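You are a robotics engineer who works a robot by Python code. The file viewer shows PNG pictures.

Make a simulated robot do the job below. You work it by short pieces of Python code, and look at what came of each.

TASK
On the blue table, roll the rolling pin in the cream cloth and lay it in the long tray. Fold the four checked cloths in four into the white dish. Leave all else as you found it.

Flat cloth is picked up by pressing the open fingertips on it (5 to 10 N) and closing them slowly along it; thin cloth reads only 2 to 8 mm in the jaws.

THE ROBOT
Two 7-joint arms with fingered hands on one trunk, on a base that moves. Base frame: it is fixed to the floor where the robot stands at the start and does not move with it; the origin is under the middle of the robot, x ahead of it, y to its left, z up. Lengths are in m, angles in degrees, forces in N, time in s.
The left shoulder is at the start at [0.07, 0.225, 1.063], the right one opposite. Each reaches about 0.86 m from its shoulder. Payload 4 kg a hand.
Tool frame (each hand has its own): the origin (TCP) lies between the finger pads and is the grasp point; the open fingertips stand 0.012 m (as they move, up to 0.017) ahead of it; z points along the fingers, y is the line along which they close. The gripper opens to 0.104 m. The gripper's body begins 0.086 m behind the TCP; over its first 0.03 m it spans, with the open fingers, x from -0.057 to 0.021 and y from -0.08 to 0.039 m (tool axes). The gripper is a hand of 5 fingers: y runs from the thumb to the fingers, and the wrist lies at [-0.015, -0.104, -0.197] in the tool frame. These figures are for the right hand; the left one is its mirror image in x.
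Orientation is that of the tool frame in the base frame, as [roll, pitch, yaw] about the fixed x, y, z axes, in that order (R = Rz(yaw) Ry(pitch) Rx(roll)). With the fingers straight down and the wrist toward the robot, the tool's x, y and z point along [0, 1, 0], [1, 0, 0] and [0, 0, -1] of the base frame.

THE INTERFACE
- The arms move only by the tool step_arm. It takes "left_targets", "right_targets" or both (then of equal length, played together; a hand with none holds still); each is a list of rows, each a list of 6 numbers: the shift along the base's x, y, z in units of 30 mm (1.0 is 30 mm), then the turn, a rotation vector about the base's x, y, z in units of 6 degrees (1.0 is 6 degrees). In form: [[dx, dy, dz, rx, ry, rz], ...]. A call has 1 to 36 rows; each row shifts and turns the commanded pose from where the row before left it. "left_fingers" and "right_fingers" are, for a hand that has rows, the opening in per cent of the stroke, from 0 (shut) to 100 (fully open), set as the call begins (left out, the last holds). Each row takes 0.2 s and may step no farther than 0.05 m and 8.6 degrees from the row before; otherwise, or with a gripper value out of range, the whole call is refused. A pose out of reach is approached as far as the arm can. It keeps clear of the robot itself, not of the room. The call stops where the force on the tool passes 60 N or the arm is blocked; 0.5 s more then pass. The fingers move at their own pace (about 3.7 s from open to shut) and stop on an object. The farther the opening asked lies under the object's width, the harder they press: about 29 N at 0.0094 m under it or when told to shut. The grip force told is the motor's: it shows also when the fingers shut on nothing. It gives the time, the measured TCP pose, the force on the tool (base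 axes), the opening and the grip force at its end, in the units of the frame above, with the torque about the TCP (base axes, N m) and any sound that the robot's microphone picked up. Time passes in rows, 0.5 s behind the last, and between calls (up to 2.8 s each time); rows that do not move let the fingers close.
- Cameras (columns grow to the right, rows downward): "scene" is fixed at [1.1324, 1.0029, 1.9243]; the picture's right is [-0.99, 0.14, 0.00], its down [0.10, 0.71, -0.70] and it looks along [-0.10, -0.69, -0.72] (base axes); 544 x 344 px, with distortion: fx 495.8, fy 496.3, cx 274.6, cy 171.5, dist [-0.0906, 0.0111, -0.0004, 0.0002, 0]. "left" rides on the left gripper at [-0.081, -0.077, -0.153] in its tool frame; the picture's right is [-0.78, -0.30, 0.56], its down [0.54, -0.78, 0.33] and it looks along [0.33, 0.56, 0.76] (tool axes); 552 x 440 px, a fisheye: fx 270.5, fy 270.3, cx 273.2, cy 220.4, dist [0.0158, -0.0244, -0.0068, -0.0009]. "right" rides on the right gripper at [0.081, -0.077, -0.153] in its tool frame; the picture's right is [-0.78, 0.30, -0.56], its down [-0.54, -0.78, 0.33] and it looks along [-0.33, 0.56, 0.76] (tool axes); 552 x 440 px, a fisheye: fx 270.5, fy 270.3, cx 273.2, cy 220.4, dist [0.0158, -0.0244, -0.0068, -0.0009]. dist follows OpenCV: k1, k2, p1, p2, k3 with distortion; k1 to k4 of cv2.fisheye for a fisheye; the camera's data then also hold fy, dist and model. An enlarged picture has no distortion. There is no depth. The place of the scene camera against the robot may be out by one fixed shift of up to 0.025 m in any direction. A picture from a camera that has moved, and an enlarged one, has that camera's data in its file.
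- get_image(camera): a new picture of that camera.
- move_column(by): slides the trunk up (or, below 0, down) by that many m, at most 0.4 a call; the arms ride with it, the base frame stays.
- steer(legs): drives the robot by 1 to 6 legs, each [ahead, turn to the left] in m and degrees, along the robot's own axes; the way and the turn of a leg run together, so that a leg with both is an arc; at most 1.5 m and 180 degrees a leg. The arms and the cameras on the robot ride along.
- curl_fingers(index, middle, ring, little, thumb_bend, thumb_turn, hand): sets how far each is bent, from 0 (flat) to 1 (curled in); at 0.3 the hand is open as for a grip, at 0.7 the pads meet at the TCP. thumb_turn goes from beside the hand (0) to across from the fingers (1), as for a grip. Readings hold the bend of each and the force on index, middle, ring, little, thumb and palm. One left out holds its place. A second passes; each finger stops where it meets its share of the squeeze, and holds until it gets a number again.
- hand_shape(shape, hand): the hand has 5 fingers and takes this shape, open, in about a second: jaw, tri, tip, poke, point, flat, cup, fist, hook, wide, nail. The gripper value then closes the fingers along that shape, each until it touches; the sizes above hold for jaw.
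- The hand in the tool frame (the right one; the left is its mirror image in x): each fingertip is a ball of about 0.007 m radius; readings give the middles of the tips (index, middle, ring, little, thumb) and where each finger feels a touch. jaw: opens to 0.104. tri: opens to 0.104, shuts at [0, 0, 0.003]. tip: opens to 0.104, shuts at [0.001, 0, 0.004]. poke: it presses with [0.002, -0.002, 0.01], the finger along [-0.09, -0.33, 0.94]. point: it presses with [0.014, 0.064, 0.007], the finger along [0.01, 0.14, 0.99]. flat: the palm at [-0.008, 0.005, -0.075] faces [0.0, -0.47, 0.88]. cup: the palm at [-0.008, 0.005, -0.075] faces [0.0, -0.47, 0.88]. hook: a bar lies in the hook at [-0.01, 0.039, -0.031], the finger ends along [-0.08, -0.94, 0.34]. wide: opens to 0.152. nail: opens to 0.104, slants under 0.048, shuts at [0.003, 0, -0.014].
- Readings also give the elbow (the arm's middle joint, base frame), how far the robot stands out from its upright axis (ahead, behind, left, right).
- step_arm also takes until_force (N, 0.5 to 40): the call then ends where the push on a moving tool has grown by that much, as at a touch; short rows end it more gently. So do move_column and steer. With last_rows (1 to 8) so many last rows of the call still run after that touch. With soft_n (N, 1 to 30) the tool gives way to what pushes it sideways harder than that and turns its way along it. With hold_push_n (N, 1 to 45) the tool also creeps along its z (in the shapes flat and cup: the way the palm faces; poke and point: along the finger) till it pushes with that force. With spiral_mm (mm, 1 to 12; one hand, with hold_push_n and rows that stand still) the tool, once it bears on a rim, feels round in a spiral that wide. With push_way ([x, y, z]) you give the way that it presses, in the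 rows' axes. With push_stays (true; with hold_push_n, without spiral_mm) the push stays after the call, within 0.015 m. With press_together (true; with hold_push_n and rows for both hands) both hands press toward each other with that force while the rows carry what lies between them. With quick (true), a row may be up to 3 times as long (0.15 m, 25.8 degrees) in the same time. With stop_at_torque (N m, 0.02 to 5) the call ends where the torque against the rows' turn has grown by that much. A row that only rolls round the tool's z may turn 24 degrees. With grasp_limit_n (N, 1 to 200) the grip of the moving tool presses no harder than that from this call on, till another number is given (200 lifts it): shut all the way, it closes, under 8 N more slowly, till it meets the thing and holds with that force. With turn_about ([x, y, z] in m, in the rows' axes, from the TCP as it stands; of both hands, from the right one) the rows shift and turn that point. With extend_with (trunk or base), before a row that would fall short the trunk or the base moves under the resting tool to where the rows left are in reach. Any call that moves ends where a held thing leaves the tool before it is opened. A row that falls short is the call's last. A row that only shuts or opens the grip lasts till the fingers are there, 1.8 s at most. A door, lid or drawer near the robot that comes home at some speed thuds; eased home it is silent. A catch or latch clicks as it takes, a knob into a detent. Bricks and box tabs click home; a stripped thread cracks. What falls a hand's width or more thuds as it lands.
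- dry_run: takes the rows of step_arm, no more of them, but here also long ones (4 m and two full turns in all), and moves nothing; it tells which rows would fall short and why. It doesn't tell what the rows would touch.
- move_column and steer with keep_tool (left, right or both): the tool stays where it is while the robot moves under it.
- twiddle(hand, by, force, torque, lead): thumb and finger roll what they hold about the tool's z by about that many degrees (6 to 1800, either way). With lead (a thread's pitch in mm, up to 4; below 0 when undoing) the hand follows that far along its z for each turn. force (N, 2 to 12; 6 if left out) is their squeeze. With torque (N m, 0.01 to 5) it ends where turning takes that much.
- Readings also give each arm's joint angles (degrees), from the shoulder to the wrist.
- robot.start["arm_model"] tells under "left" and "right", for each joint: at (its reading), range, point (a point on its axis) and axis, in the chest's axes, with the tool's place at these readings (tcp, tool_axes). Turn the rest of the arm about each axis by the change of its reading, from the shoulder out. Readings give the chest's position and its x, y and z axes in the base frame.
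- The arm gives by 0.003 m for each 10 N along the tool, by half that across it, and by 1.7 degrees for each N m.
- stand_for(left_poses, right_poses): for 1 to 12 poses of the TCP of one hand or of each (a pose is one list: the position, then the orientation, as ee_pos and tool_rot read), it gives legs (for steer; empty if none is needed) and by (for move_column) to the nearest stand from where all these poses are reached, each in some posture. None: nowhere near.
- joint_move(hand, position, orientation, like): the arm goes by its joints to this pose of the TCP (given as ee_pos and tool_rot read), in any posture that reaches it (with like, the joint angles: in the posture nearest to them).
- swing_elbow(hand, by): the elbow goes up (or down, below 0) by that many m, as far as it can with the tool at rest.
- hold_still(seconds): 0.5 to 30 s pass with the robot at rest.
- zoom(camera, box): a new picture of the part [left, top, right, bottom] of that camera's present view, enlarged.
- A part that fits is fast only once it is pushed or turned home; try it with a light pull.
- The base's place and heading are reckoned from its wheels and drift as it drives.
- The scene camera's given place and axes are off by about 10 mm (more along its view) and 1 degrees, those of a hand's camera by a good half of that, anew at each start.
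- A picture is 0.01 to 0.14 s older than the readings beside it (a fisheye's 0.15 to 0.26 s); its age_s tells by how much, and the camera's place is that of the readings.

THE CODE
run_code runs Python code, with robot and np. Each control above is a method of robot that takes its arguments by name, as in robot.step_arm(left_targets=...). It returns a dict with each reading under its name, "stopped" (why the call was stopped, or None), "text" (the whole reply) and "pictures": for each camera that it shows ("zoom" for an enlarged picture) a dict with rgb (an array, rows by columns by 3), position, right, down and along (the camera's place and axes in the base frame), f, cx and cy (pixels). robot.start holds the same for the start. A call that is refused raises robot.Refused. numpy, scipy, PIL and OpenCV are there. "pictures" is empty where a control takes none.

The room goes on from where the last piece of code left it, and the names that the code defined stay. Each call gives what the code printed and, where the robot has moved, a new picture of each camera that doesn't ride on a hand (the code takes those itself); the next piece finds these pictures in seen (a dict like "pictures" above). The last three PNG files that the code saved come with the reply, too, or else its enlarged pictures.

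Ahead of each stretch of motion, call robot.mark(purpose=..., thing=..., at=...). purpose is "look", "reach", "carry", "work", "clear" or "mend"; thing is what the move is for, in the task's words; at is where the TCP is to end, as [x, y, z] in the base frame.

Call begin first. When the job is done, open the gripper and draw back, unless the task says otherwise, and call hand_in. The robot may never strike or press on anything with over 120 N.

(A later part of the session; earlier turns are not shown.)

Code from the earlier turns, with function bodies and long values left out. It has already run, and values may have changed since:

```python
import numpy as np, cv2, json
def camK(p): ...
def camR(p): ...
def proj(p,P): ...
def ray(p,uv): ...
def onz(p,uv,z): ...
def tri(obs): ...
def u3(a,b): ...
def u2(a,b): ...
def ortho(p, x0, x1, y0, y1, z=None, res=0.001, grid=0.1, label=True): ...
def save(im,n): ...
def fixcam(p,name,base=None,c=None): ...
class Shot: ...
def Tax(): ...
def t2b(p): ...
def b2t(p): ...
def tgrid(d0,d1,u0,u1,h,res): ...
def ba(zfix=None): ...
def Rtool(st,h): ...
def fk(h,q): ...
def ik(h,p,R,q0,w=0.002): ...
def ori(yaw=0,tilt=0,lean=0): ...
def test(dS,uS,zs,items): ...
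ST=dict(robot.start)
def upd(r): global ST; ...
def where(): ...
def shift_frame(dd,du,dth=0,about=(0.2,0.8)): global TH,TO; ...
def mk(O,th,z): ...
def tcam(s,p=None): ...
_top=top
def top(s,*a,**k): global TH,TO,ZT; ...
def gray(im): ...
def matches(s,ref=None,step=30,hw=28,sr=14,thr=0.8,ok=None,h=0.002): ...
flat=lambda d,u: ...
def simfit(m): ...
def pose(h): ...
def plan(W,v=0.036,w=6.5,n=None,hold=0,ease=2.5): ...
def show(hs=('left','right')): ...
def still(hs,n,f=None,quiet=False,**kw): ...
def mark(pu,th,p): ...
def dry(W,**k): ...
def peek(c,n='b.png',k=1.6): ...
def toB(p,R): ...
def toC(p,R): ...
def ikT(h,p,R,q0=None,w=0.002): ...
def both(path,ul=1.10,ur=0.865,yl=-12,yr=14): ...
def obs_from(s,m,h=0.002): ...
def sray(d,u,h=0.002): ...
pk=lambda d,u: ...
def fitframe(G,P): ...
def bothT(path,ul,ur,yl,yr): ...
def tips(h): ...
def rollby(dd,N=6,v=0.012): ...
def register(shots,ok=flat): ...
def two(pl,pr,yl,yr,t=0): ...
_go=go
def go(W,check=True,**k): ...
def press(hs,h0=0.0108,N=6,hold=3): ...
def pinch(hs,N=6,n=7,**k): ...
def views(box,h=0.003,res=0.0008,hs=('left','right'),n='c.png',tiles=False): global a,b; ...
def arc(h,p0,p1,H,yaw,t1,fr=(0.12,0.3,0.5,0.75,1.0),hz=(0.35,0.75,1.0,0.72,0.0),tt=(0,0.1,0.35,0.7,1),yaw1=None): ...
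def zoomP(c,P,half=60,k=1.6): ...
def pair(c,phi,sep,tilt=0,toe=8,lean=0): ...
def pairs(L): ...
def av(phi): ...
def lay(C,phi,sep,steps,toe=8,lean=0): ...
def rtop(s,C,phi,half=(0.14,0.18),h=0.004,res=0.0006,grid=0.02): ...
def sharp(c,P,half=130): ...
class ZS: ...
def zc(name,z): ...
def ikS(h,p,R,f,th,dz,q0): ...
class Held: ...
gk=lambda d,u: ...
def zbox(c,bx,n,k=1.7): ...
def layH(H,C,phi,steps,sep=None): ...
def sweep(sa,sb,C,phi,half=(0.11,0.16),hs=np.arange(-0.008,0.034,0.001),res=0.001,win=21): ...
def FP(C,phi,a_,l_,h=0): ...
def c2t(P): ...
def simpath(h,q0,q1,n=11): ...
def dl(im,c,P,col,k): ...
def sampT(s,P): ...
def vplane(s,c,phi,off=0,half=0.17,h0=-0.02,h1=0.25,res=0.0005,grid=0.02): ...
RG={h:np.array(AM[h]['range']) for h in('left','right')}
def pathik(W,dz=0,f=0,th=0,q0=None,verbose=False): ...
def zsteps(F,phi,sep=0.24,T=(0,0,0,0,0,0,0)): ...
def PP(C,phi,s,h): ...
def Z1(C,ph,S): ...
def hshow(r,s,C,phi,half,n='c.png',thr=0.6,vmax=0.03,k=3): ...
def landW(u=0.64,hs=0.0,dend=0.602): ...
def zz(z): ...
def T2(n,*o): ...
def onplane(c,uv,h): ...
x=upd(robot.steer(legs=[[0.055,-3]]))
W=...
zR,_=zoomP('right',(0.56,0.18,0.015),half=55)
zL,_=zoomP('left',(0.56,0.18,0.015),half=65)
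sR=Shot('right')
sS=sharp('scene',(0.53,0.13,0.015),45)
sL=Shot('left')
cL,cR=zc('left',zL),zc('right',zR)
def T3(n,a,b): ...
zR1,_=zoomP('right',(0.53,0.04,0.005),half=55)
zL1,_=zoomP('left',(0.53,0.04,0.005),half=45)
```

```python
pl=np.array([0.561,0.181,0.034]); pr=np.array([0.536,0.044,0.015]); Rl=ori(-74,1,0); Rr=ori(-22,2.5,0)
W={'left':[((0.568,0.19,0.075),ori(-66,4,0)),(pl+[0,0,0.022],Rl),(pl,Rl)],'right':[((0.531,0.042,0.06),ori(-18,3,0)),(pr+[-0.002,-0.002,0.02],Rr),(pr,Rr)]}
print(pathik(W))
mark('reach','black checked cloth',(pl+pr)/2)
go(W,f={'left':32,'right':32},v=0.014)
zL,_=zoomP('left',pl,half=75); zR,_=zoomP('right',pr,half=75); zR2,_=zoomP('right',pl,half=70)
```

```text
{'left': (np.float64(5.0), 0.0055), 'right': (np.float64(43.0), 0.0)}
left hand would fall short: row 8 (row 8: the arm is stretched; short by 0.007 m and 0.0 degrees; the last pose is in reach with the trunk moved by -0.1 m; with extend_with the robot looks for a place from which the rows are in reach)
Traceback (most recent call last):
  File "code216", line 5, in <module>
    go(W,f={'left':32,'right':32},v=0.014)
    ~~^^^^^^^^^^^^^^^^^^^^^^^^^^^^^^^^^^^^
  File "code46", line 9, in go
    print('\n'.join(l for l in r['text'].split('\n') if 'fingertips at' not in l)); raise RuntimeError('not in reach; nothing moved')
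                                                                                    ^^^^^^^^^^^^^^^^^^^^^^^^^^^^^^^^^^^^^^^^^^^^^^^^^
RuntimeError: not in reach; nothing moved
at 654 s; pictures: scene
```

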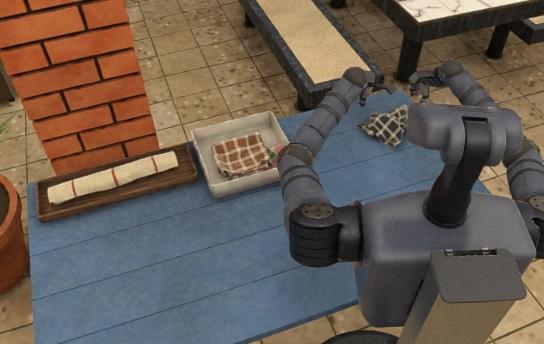

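```python
import inspect
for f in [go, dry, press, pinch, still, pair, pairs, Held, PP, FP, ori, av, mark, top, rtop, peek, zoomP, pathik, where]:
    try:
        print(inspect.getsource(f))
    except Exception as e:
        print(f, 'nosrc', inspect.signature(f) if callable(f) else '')
where(); show()
print(pl, pr)
print(W)
```

```text
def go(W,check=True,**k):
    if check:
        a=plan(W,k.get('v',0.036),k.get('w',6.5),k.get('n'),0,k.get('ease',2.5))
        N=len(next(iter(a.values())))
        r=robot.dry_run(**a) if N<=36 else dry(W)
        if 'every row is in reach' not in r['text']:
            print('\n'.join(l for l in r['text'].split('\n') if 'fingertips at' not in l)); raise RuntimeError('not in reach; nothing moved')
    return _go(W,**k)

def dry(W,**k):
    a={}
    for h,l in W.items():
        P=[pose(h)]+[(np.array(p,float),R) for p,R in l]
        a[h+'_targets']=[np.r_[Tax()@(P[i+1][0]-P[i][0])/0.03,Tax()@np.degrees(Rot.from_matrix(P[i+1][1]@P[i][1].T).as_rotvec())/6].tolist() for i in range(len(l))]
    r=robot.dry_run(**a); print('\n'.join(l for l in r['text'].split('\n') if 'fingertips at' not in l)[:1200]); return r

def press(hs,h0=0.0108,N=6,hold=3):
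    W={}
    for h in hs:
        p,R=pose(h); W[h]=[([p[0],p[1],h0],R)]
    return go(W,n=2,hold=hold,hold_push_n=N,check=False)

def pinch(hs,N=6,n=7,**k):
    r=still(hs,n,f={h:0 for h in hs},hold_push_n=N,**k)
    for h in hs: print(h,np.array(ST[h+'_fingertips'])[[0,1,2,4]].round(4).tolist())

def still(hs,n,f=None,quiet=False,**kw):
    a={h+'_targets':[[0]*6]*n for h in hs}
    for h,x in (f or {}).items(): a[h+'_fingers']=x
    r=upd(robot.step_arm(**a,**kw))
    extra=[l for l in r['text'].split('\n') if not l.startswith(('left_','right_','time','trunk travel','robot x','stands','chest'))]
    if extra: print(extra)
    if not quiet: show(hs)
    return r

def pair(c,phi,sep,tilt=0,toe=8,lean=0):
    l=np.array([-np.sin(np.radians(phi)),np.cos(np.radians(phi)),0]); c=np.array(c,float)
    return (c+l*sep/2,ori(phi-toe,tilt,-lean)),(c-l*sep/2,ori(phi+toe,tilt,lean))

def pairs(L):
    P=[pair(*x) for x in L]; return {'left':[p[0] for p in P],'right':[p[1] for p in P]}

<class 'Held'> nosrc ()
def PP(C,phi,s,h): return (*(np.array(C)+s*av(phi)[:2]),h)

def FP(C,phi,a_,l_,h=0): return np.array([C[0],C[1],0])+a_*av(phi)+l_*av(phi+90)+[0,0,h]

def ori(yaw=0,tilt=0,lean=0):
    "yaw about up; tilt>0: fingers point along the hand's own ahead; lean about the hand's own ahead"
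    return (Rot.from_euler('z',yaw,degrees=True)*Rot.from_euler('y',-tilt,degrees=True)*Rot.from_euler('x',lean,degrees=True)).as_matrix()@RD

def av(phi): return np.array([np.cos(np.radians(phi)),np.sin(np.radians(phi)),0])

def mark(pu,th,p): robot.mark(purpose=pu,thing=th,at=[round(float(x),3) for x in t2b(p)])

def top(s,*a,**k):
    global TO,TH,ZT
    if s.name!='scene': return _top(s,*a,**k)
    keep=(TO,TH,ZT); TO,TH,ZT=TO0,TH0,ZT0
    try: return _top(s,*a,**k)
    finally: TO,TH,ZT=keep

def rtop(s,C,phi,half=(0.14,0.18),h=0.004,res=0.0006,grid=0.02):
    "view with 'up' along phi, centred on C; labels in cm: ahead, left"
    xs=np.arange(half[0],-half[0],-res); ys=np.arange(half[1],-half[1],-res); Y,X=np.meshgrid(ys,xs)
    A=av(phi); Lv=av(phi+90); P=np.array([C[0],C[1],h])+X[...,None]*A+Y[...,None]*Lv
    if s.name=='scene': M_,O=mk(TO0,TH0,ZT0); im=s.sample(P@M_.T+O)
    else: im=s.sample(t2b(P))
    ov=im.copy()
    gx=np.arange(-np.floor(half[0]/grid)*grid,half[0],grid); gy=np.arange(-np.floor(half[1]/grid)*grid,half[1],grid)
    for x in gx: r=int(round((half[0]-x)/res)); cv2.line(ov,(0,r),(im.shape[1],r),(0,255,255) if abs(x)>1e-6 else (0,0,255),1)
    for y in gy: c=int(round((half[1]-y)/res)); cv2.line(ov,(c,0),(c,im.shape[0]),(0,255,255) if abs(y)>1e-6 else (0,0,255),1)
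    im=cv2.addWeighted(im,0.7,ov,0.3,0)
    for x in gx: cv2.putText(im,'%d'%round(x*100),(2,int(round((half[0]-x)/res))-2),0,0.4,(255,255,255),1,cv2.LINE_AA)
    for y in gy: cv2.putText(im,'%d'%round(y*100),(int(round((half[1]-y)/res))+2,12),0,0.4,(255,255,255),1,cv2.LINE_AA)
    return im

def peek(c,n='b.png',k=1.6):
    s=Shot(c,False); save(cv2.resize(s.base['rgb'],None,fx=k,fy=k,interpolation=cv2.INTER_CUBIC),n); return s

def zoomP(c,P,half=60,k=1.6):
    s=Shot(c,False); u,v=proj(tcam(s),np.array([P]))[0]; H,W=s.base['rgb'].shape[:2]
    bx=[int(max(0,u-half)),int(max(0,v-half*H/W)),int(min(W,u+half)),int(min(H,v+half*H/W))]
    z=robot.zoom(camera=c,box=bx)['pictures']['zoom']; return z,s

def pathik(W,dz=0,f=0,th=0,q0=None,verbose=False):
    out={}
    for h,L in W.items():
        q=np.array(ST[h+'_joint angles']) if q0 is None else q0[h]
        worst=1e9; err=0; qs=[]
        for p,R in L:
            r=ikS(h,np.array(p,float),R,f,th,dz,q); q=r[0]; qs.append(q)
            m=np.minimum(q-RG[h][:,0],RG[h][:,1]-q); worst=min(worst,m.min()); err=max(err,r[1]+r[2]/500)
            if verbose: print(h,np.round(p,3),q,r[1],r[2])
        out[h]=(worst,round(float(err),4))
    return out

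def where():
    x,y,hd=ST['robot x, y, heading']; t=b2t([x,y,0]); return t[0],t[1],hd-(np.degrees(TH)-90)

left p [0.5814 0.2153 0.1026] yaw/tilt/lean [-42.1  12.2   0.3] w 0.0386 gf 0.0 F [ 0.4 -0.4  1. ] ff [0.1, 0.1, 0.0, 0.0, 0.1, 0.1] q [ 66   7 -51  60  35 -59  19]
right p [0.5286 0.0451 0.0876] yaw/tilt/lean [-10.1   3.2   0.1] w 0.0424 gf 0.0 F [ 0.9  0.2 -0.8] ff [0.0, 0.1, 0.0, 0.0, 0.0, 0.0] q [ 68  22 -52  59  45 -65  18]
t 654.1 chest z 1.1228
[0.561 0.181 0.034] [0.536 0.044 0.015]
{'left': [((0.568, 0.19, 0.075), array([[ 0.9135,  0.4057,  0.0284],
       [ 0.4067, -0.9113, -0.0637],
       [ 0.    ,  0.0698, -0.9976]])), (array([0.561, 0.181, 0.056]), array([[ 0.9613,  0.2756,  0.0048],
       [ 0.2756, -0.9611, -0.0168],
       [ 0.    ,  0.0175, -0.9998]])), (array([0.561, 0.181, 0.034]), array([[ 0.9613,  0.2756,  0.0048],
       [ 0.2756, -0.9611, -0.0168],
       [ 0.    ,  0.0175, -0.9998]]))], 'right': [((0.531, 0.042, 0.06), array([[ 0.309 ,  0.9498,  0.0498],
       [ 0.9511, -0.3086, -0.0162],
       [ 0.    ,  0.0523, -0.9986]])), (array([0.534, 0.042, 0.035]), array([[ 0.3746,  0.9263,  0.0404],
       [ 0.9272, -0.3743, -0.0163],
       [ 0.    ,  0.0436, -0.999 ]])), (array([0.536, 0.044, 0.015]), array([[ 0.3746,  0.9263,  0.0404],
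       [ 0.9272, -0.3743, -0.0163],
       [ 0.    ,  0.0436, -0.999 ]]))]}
at 654 s; pictures: none, as the robot has not moved
```

```python
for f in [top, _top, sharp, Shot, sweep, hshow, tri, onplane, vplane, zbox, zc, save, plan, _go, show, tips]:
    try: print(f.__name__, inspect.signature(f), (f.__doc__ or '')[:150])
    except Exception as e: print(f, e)
sl=peek('left','a.png'); sr=peek('right','b.png'); ss=peek('scene','c.png',2.2)
```

```text
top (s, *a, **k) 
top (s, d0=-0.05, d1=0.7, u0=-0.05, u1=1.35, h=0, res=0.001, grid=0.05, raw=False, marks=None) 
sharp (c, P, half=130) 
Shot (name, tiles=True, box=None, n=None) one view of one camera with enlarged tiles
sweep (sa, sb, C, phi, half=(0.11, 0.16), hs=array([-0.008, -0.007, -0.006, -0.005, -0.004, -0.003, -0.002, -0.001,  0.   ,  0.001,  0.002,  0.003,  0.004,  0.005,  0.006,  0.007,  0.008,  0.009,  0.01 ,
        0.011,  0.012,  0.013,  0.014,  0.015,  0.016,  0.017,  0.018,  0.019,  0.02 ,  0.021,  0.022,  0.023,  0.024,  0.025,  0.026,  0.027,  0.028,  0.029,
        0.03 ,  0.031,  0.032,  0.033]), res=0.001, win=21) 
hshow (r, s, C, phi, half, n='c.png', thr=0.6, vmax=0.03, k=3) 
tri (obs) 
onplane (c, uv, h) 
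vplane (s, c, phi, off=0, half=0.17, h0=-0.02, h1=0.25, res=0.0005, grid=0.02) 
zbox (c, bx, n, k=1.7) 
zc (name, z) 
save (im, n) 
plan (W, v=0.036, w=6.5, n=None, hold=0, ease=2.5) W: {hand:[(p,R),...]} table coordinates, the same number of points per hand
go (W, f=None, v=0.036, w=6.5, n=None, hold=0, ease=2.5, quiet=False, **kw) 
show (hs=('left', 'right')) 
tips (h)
at 654 s; pictures: a.png, b.png, c.png
```

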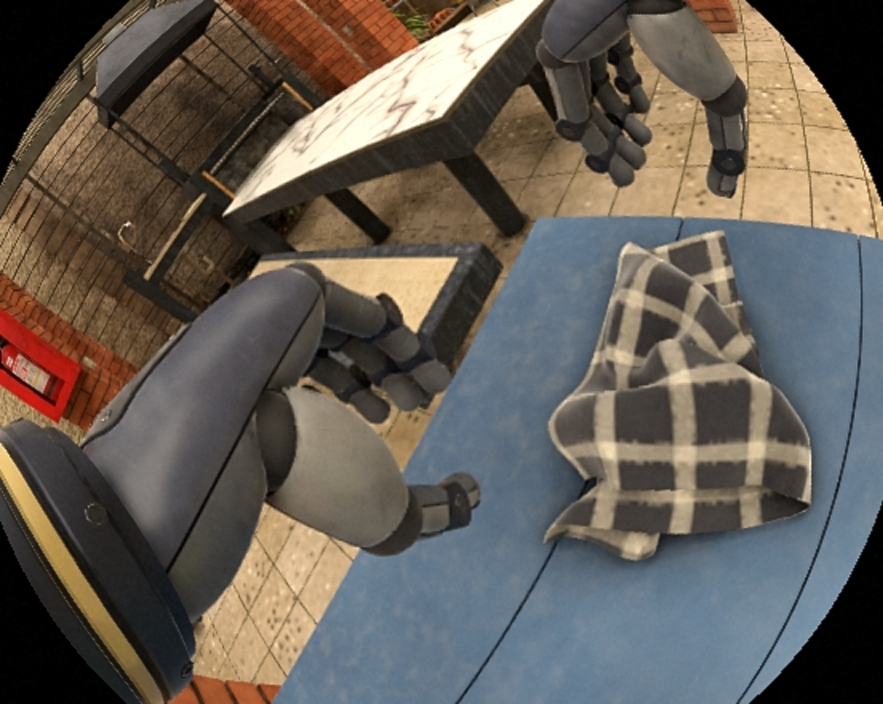

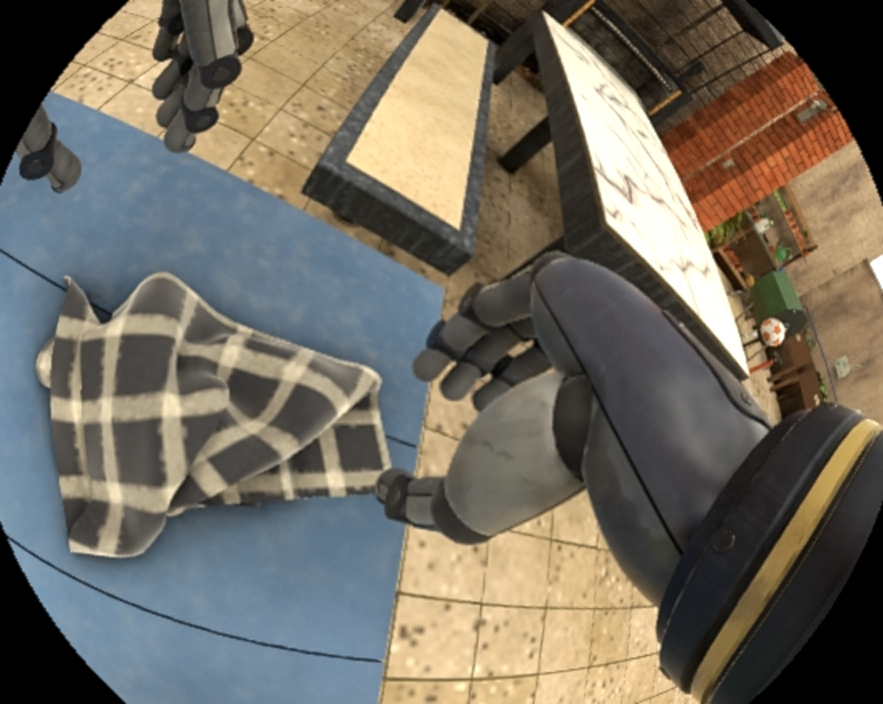

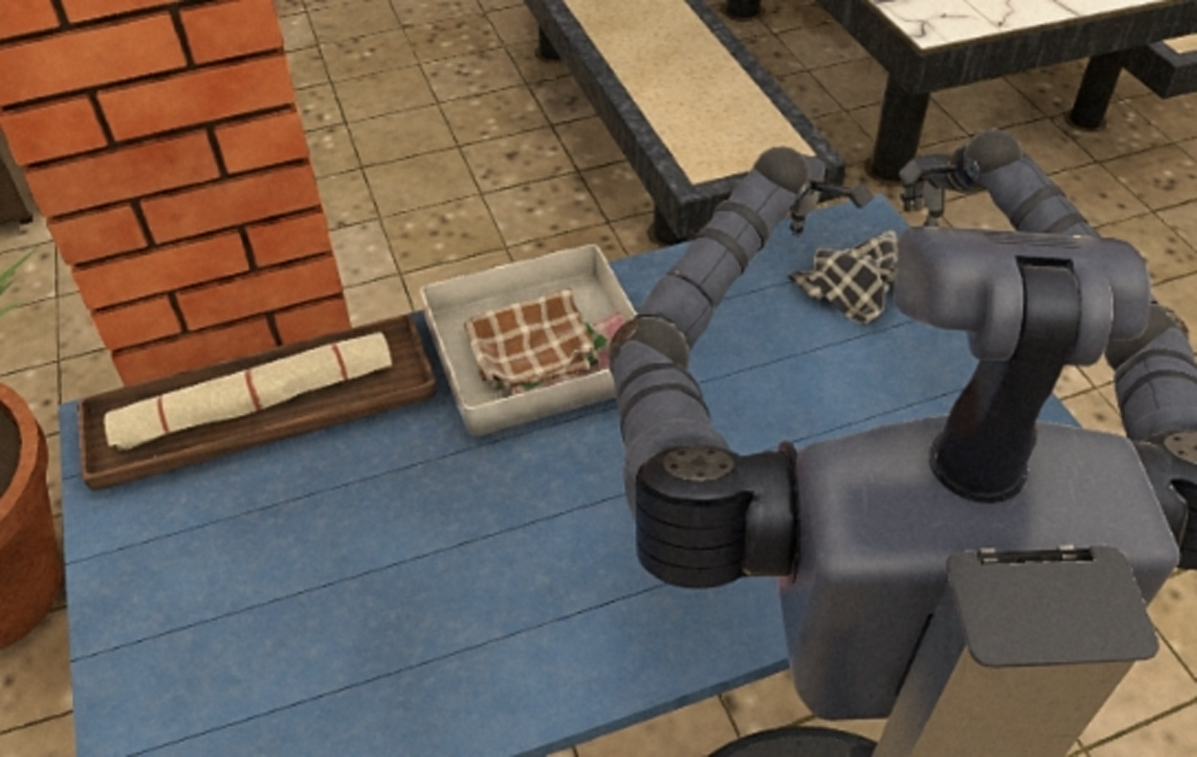

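```python
SL=Shot('left'); SR=Shot('right')
a=top(SL,0.40,0.65,-0.02,0.28,h=0.02,res=0.0004,grid=0.02)
b=top(SR,0.40,0.65,-0.02,0.28,h=0.02,res=0.0004,grid=0.02)
save(np.hstack([a,b]),'a.png')
zbox('left',[325,130,520,360],'b.png',1.7)
zbox('right',[10,160,260,360],'c.png',1.7)
```

```text
at 654 s; pictures: a.png, b.png, c.png
```

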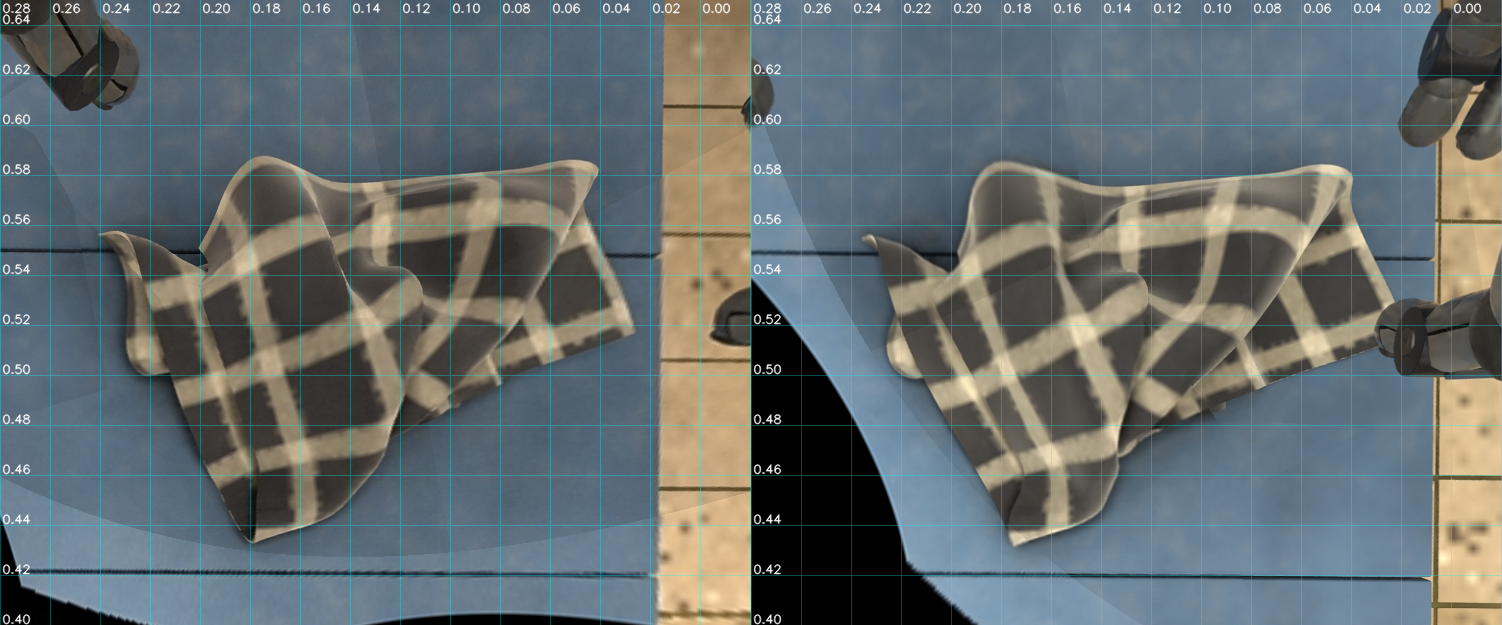

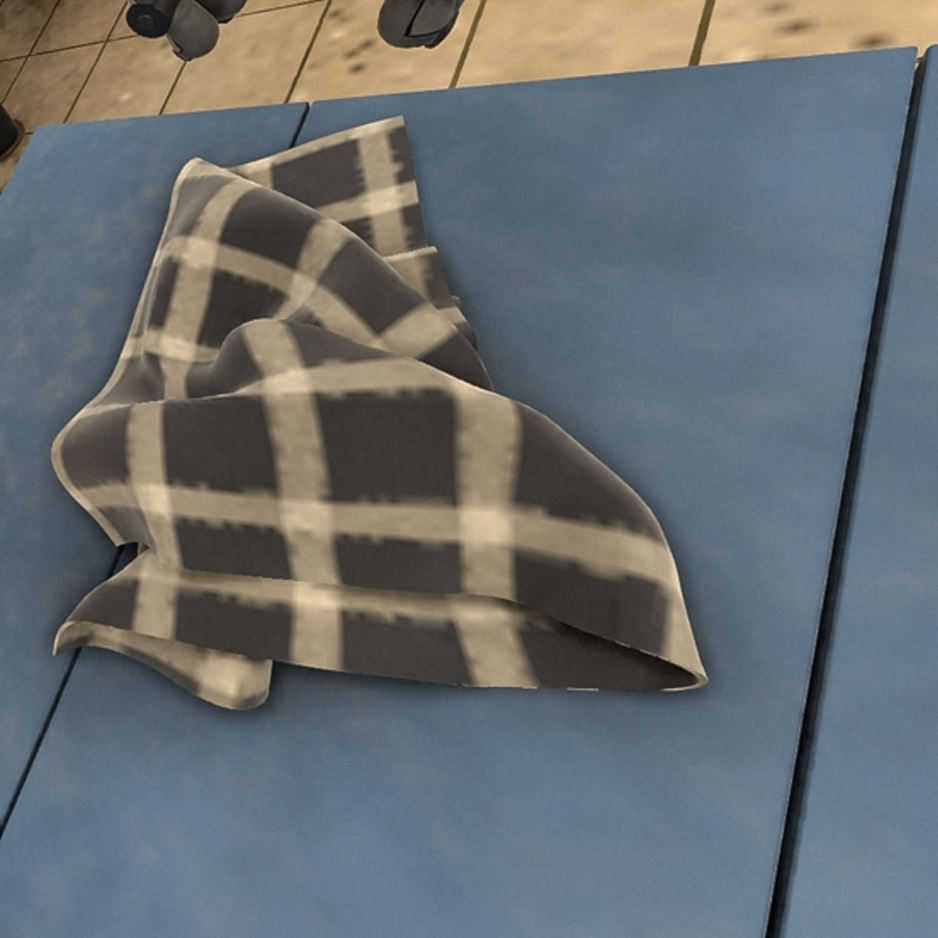

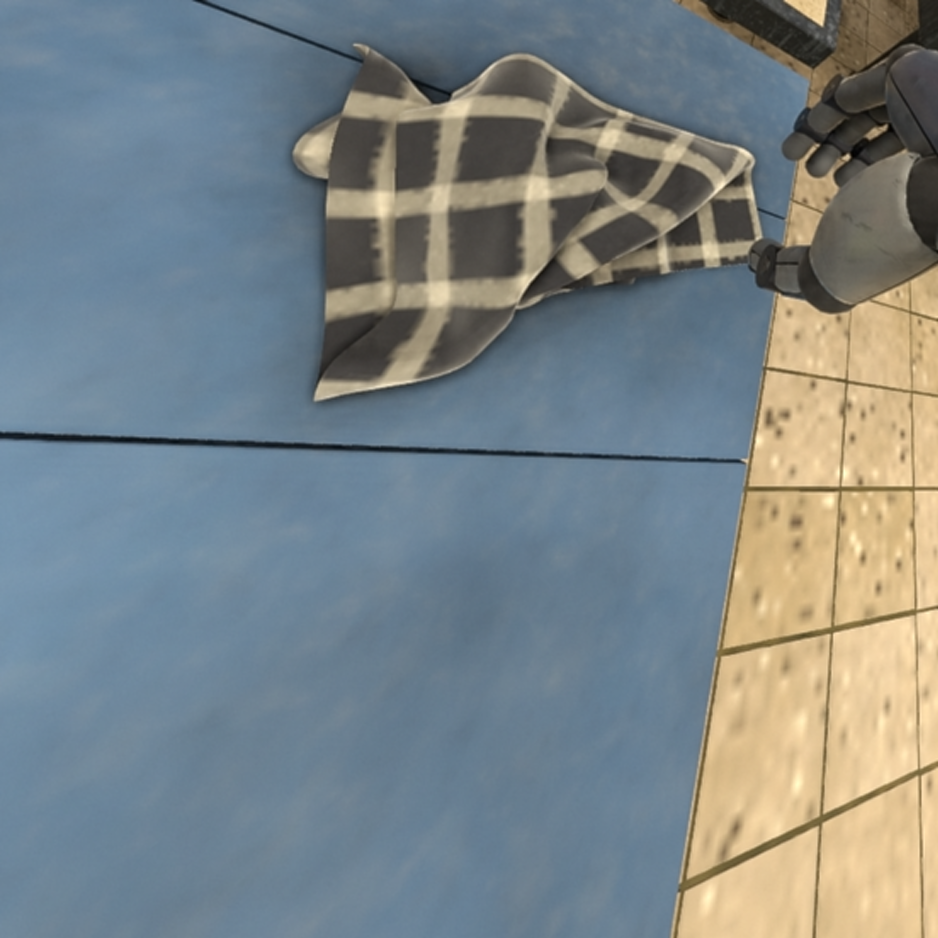

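```python
for yaw,tilt in [(-74,1),(-74,5),(-74,8),(-70,4),(-68,4),(-66,6),(-70,7)]:
    for dz in (0,-0.04,-0.07):
        Wt={'left':[((0.568,0.19,0.075),ori(yaw+8,tilt+3,0)),((0.561,0.181,0.056),ori(yaw,tilt,0)),((0.561,0.181,0.034),ori(yaw,tilt,0))]}
        print(yaw,tilt,dz,pathik(Wt,dz=dz))
print(RG['left'])
print(tips('left'))
```

```text
-74 1 0 {'left': (np.float64(5.0), 0.0055)}
-74 1 -0.04 {'left': (np.float64(6.0), 0.002)}
-74 1 -0.07 {'left': (np.float64(7.0), 0.0006)}
-74 5 0 {'left': (np.float64(14.0), 0.0)}
-74 5 -0.04 {'left': (np.float64(19.0), 0.0)}
-74 5 -0.07 {'left': (np.float64(20.0), 0.0)}
-74 8 0 {'left': (np.float64(20.0), 0.0)}
-74 8 -0.04 {'left': (np.float64(23.0), 0.0)}
-74 8 -0.07 {'left': (np.float64(24.0), 0.0)}
-70 4 0 {'left': (np.float64(18.0), 0.0)}
-70 4 -0.04 {'left': (np.float64(21.0), 0.0)}
-70 4 -0.07 {'left': (np.float64(21.0), 0.0)}
-68 4 0 {'left': (np.float64(19.0), 0.0)}
-68 4 -0.04 {'left': (np.float64(22.0), 0.0)}
-68 4 -0.07 {'left': (np.float64(22.0), 0.0)}
-66 6 0 {'left': (np.float64(23.0), 0.0)}
-66 6 -0.04 {'left': (np.float64(24.0), 0.0)}
-66 6 -0.07 {'left': (np.float64(25.0), 0.0)}
-70 7 0 {'left': (np.float64(22.0), 0.0)}
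-70 7 -0.04 {'left': (np.float64(24.0), 0.0)}
-70 7 -0.07 {'left': (np.float64(25.0), 0.0)}
[[ -66.  170.]
 [ -23.  147.]
 [-147.  147.]
 [   2.  144.]
 [-164.  164.]
 [-115.  115.]
 [-172.  172.]]
[[0.5965 0.1926 0.1042]
 [0.6081 0.2064 0.1039]
 [0.6189 0.2174 0.108 ]
 [0.6287 0.2302 0.1203]
 [0.5631 0.2317 0.0942]]
at 654 s; pictures: none, as the robot has not moved
```

```python
Rl=ori(-72,5,0); Rr=ori(-22,2.5,0)
mark('reach','black checked cloth',pl)
W={'left':[((0.568,0.19,0.078),ori(-62,7,0)),((0.561,0.181,0.060),Rl)],
   'right':[((0.531,0.042,0.06),ori(-18,3,0)),((0.535,0.043,0.035),Rr)]}
go(W,f={'left':32,'right':32})
print(tips('left')); print(tips('right'))
SL=Shot('left'); SR=Shot('right')
z,s=zoomP('left',(0.56,0.18,0.04),90); save(cv2.resize(z['rgb'],None,fx=1.7,fy=1.7),'a.png')
z,s=zoomP('right',(0.55,0.12,0.03),120); save(cv2.resize(z['rgb'],None,fx=1.7,fy=1.7),'b.png')
```

```text
["left joints allow a turn about the tool's z of: [0.0, -80.0]", "right joints allow a turn about the tool's z of: [50.0, -50.0]"]
left p [0.5609 0.1813 0.0599] yaw/tilt/lean [-71.9   4.8  -0.1] w 0.0317 gf 0.2 F [0.8 0.6 0.8] ff [0.0, 0.0, 0.0, 0.0, 0.0, 0.0] q [ 75  -5 -52  26  71 -56 -34]
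right p [0.5358 0.0436 0.0353] yaw/tilt/lean [-21.8   2.6  -0.1] w 0.0333 gf 0.1 F [-1.  -0.7 -0.8] ff [0.0, 0.0, 0.0, 0.0, 0.0, 0.0] q [ 66  18 -55  54  35 -62  33]
t 656.2 chest z 1.1223
[[0.5618 0.1568 0.0581]
 [0.5786 0.1619 0.0578]
 [0.5939 0.1672 0.0615]
 [0.6098 0.1699 0.073 ]
 [0.5537 0.2045 0.055 ]]
[[ 0.5595  0.0406  0.031 ]
 [ 0.5542  0.0246  0.0319]
 [ 0.5483  0.0079  0.0367]
 [ 0.5433 -0.0068  0.0485]
 [ 0.5138  0.0522  0.0313]]
at 656 s; pictures: scene, a.png, b.png
```

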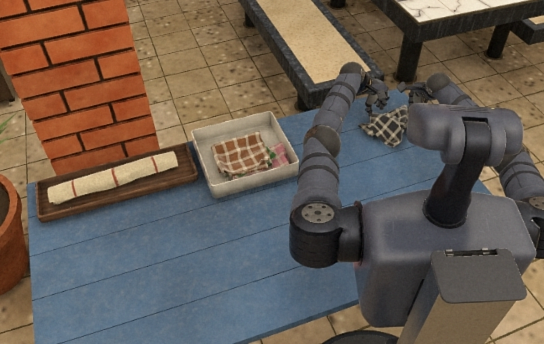

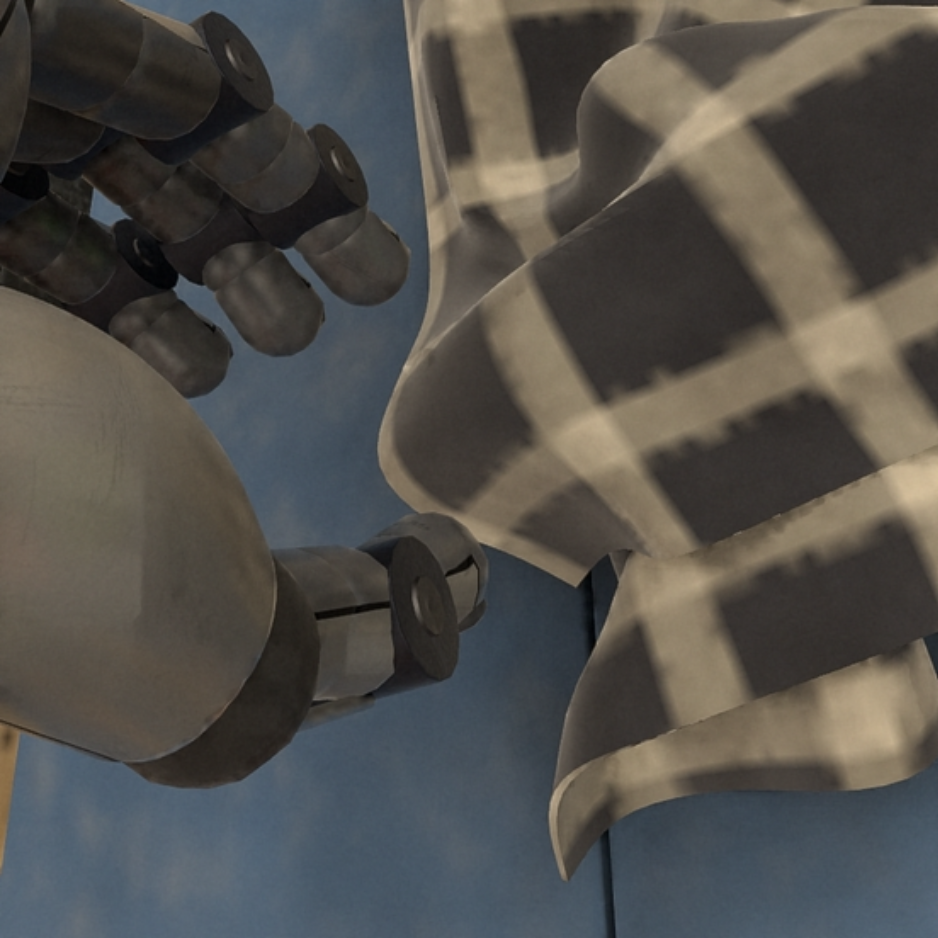

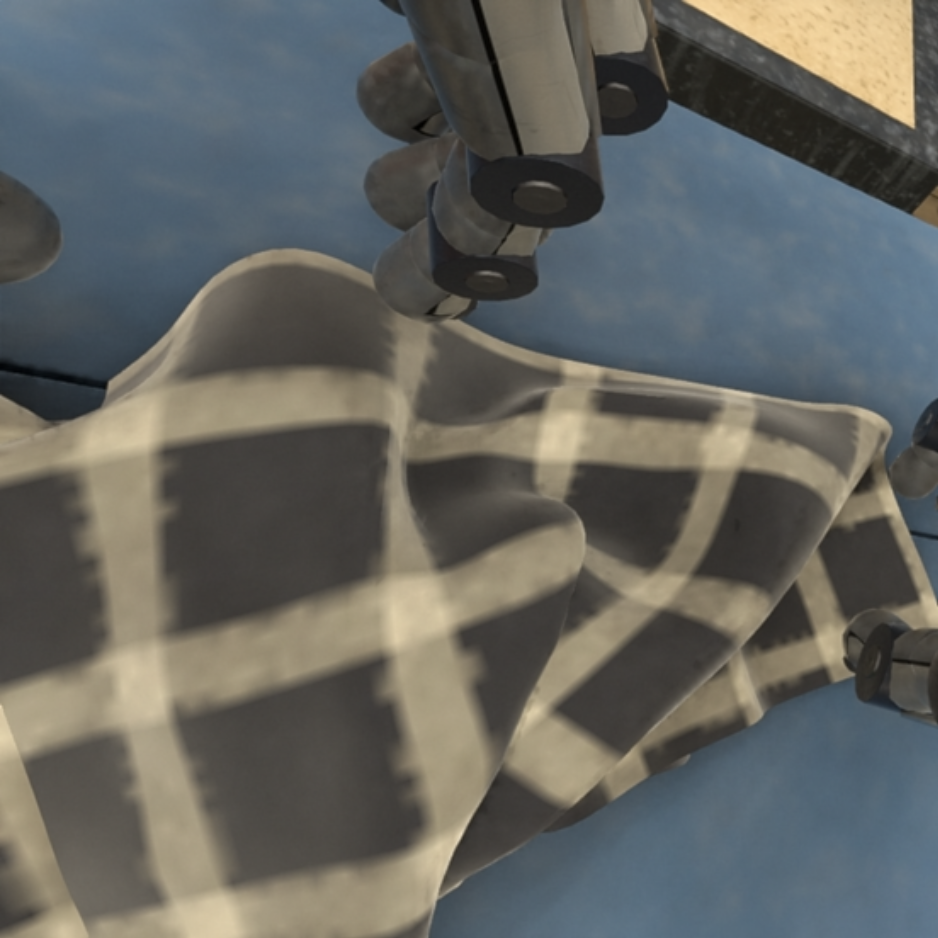

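```python
mk_=[tuple(t[:2]) for t in tips('right')[[0,1,2,4]]]
try:
    a=top(SR,0.47,0.62,-0.02,0.14,h=0.004,res=0.00025,grid=0.02,marks=mk_)
    b=top(SL,0.47,0.62,-0.02,0.14,h=0.004,res=0.00025,grid=0.02,marks=mk_)
except Exception as e:
    print(e)
save(np.hstack([b,a]),'a.png')
z,s=zoomP('right',(0.54,0.04,0.005),70); save(cv2.resize(z['rgb'],None,fx=1.5,fy=1.5),'b.png')
```

```text
at 656 s; pictures: a.png, b.png
```

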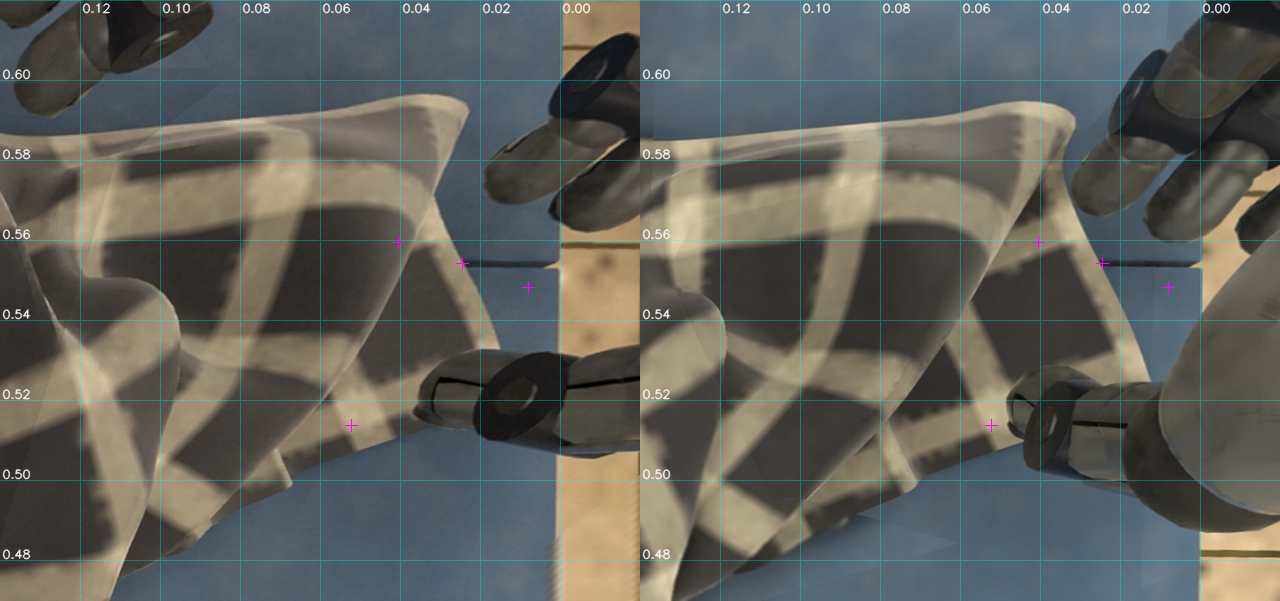

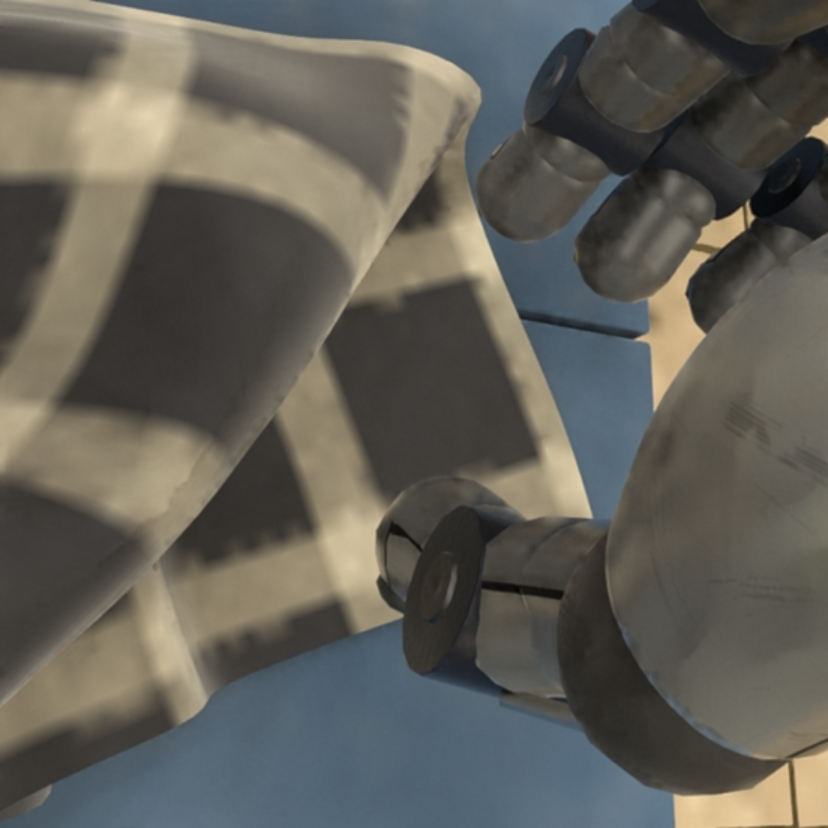

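```python
pl=np.array([0.5625,0.181,0.033]); pr=np.array([0.538,0.0425,0.015])
go({'left':[(pl,Rl)],'right':[(pr,Rr)]},n=4,quiet=True)
mark('work','black checked cloth',pr)
press(['right'],0.0105,7)
pinch(['right'],7,8)
still(['left'],7,f={'left':0}); print(np.array(ST['left_fingertips'])[[0,1,2,4]].round(4).tolist())
z,s=zoomP('left',(0.56,0.18,0.035),90); save(cv2.resize(z['rgb'],None,fx=1.5,fy=1.5),'a.png')
z,s=zoomP('right',(0.54,0.04,0.01),80); save(cv2.resize(z['rgb'],None,fx=1.5,fy=1.5),'b.png')
z,s=zoomP('right',(0.56,0.18,0.03),90); save(cv2.resize(z['rgb'],None,fx=1.5,fy=1.5),'c.png')
```

```text
["left joints allow a turn about the tool's z of: [0.0, 0.0]", "right joints allow a turn about the tool's z of: [50.0, -50.0]"]
["right joints allow a turn about the tool's z of: [50.0, -40.0]"]
right p [0.5383 0.0426 0.012 ] yaw/tilt/lean [-21.7   2.6   0. ] w 0.0315 gf 0.2 F [-1.4 -2.5  7. ] ff [0.0, 0.1, 0.0, 0.0, 0.1, 0.1] q [ 65  17 -55  50  35 -59  32]
t 658.8 chest z 1.1224
["right joints allow a turn about the tool's z of: [50.0, -40.0]"]
right p [0.5389 0.0423 0.0101] yaw/tilt/lean [-21.7   3.   -0.1] w 0.0 gf 29.0 F [ 0.5 -1.4  7.9] ff [0.0, 0.1, 0.1, 0.1, 0.0, 0.1] q [ 65  17 -56  51  34 -58  33]
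t 661.8 chest z 1.1225
right [[0.0072, 0.0032, 0.0037], [-0.0099, -0.0018, 0.0036], [-0.0273, 0.0002, -0.0008], [-0.0012, -0.0016, 0.0024]]
["left joints allow a turn about the tool's z of: [0.0, 0.0]"]
left p [0.5627 0.1815 0.0334] yaw/tilt/lean [-71.9   4.8  -0.1] w 0.0 gf 17.8 F [-0.3 -0.5 -0.1] ff [0.0, 0.0, 0.0, 0.0, 0.0, 0.0] q [ 76  -7 -61  18  82 -51 -40]
t 665.3 chest z 1.1224
[[-0.0071, -0.0016, 0.0041], [0.0128, 0.0023, 0.0038], [0.027, -0.0011, 0.0001], [0.0018, 0.005, -0.0011]]
at 665 s; pictures: scene, a.png, b.png, c.png
```

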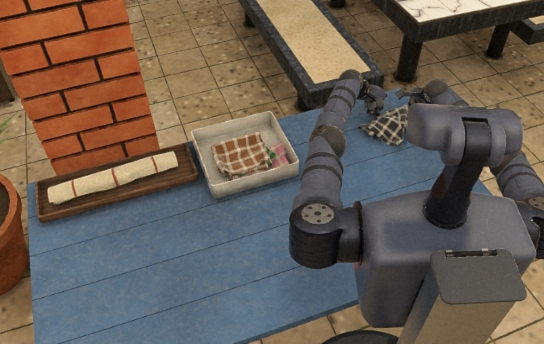

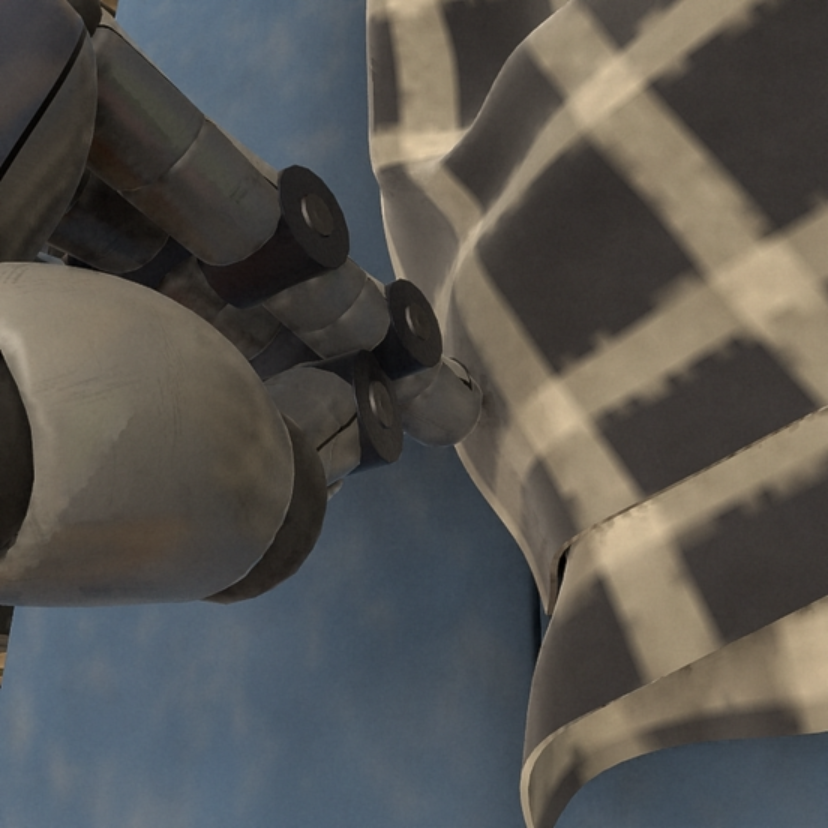

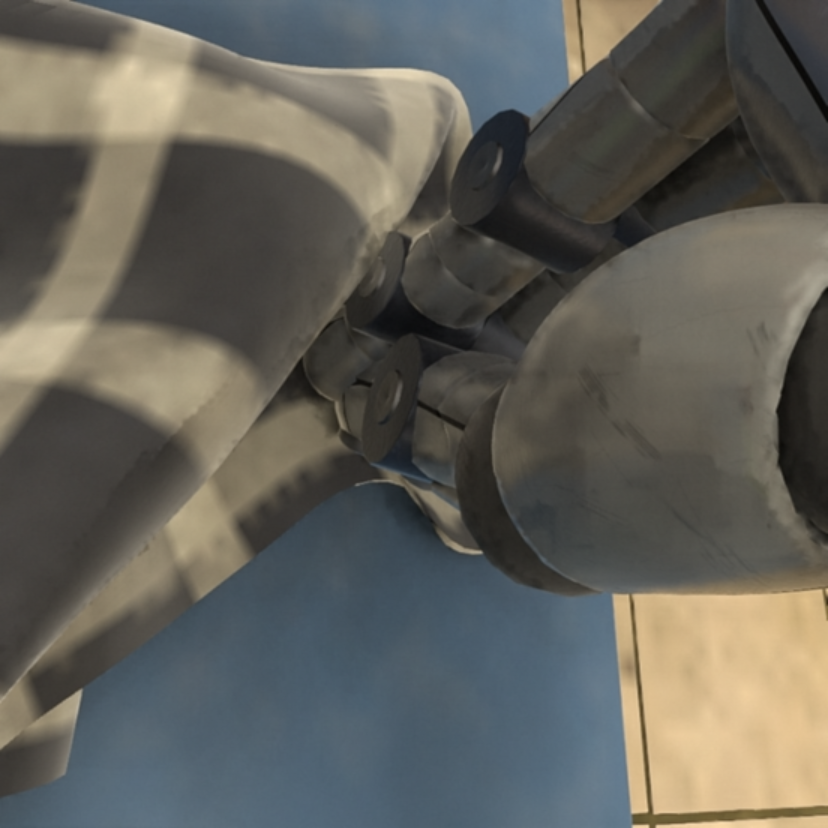

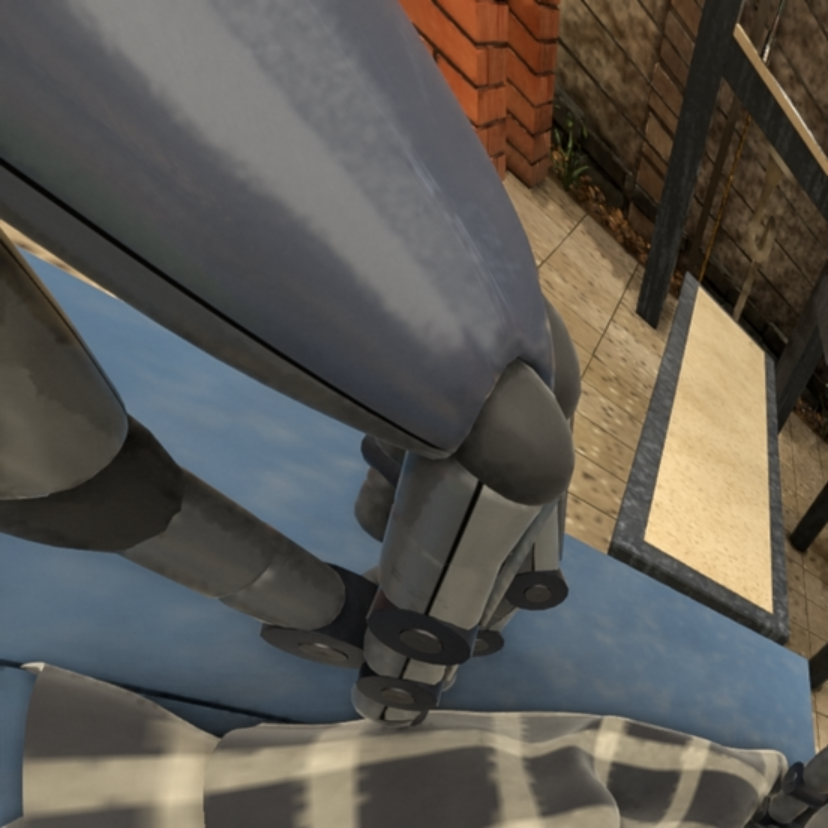

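```python
SL=Shot('left'); SR=Shot('right')
a=top(SL,0.48,0.62,0.10,0.26,h=0.015,res=0.00025,grid=0.02)
b=top(SR,0.48,0.62,0.10,0.26,h=0.015,res=0.00025,grid=0.02)
save(np.hstack([a,b]),'a.png')
z,s=zoomP('left',(0.54,0.04,0.01),60); save(cv2.resize(z['rgb'],None,fx=1.5,fy=1.5),'b.png')
z,s=zoomP('left',(0.55,0.195,0.015),60); save(cv2.resize(z['rgb'],None,fx=1.5,fy=1.5),'c.png')
```

```text
at 665 s; pictures: a.png, b.png, c.png
```

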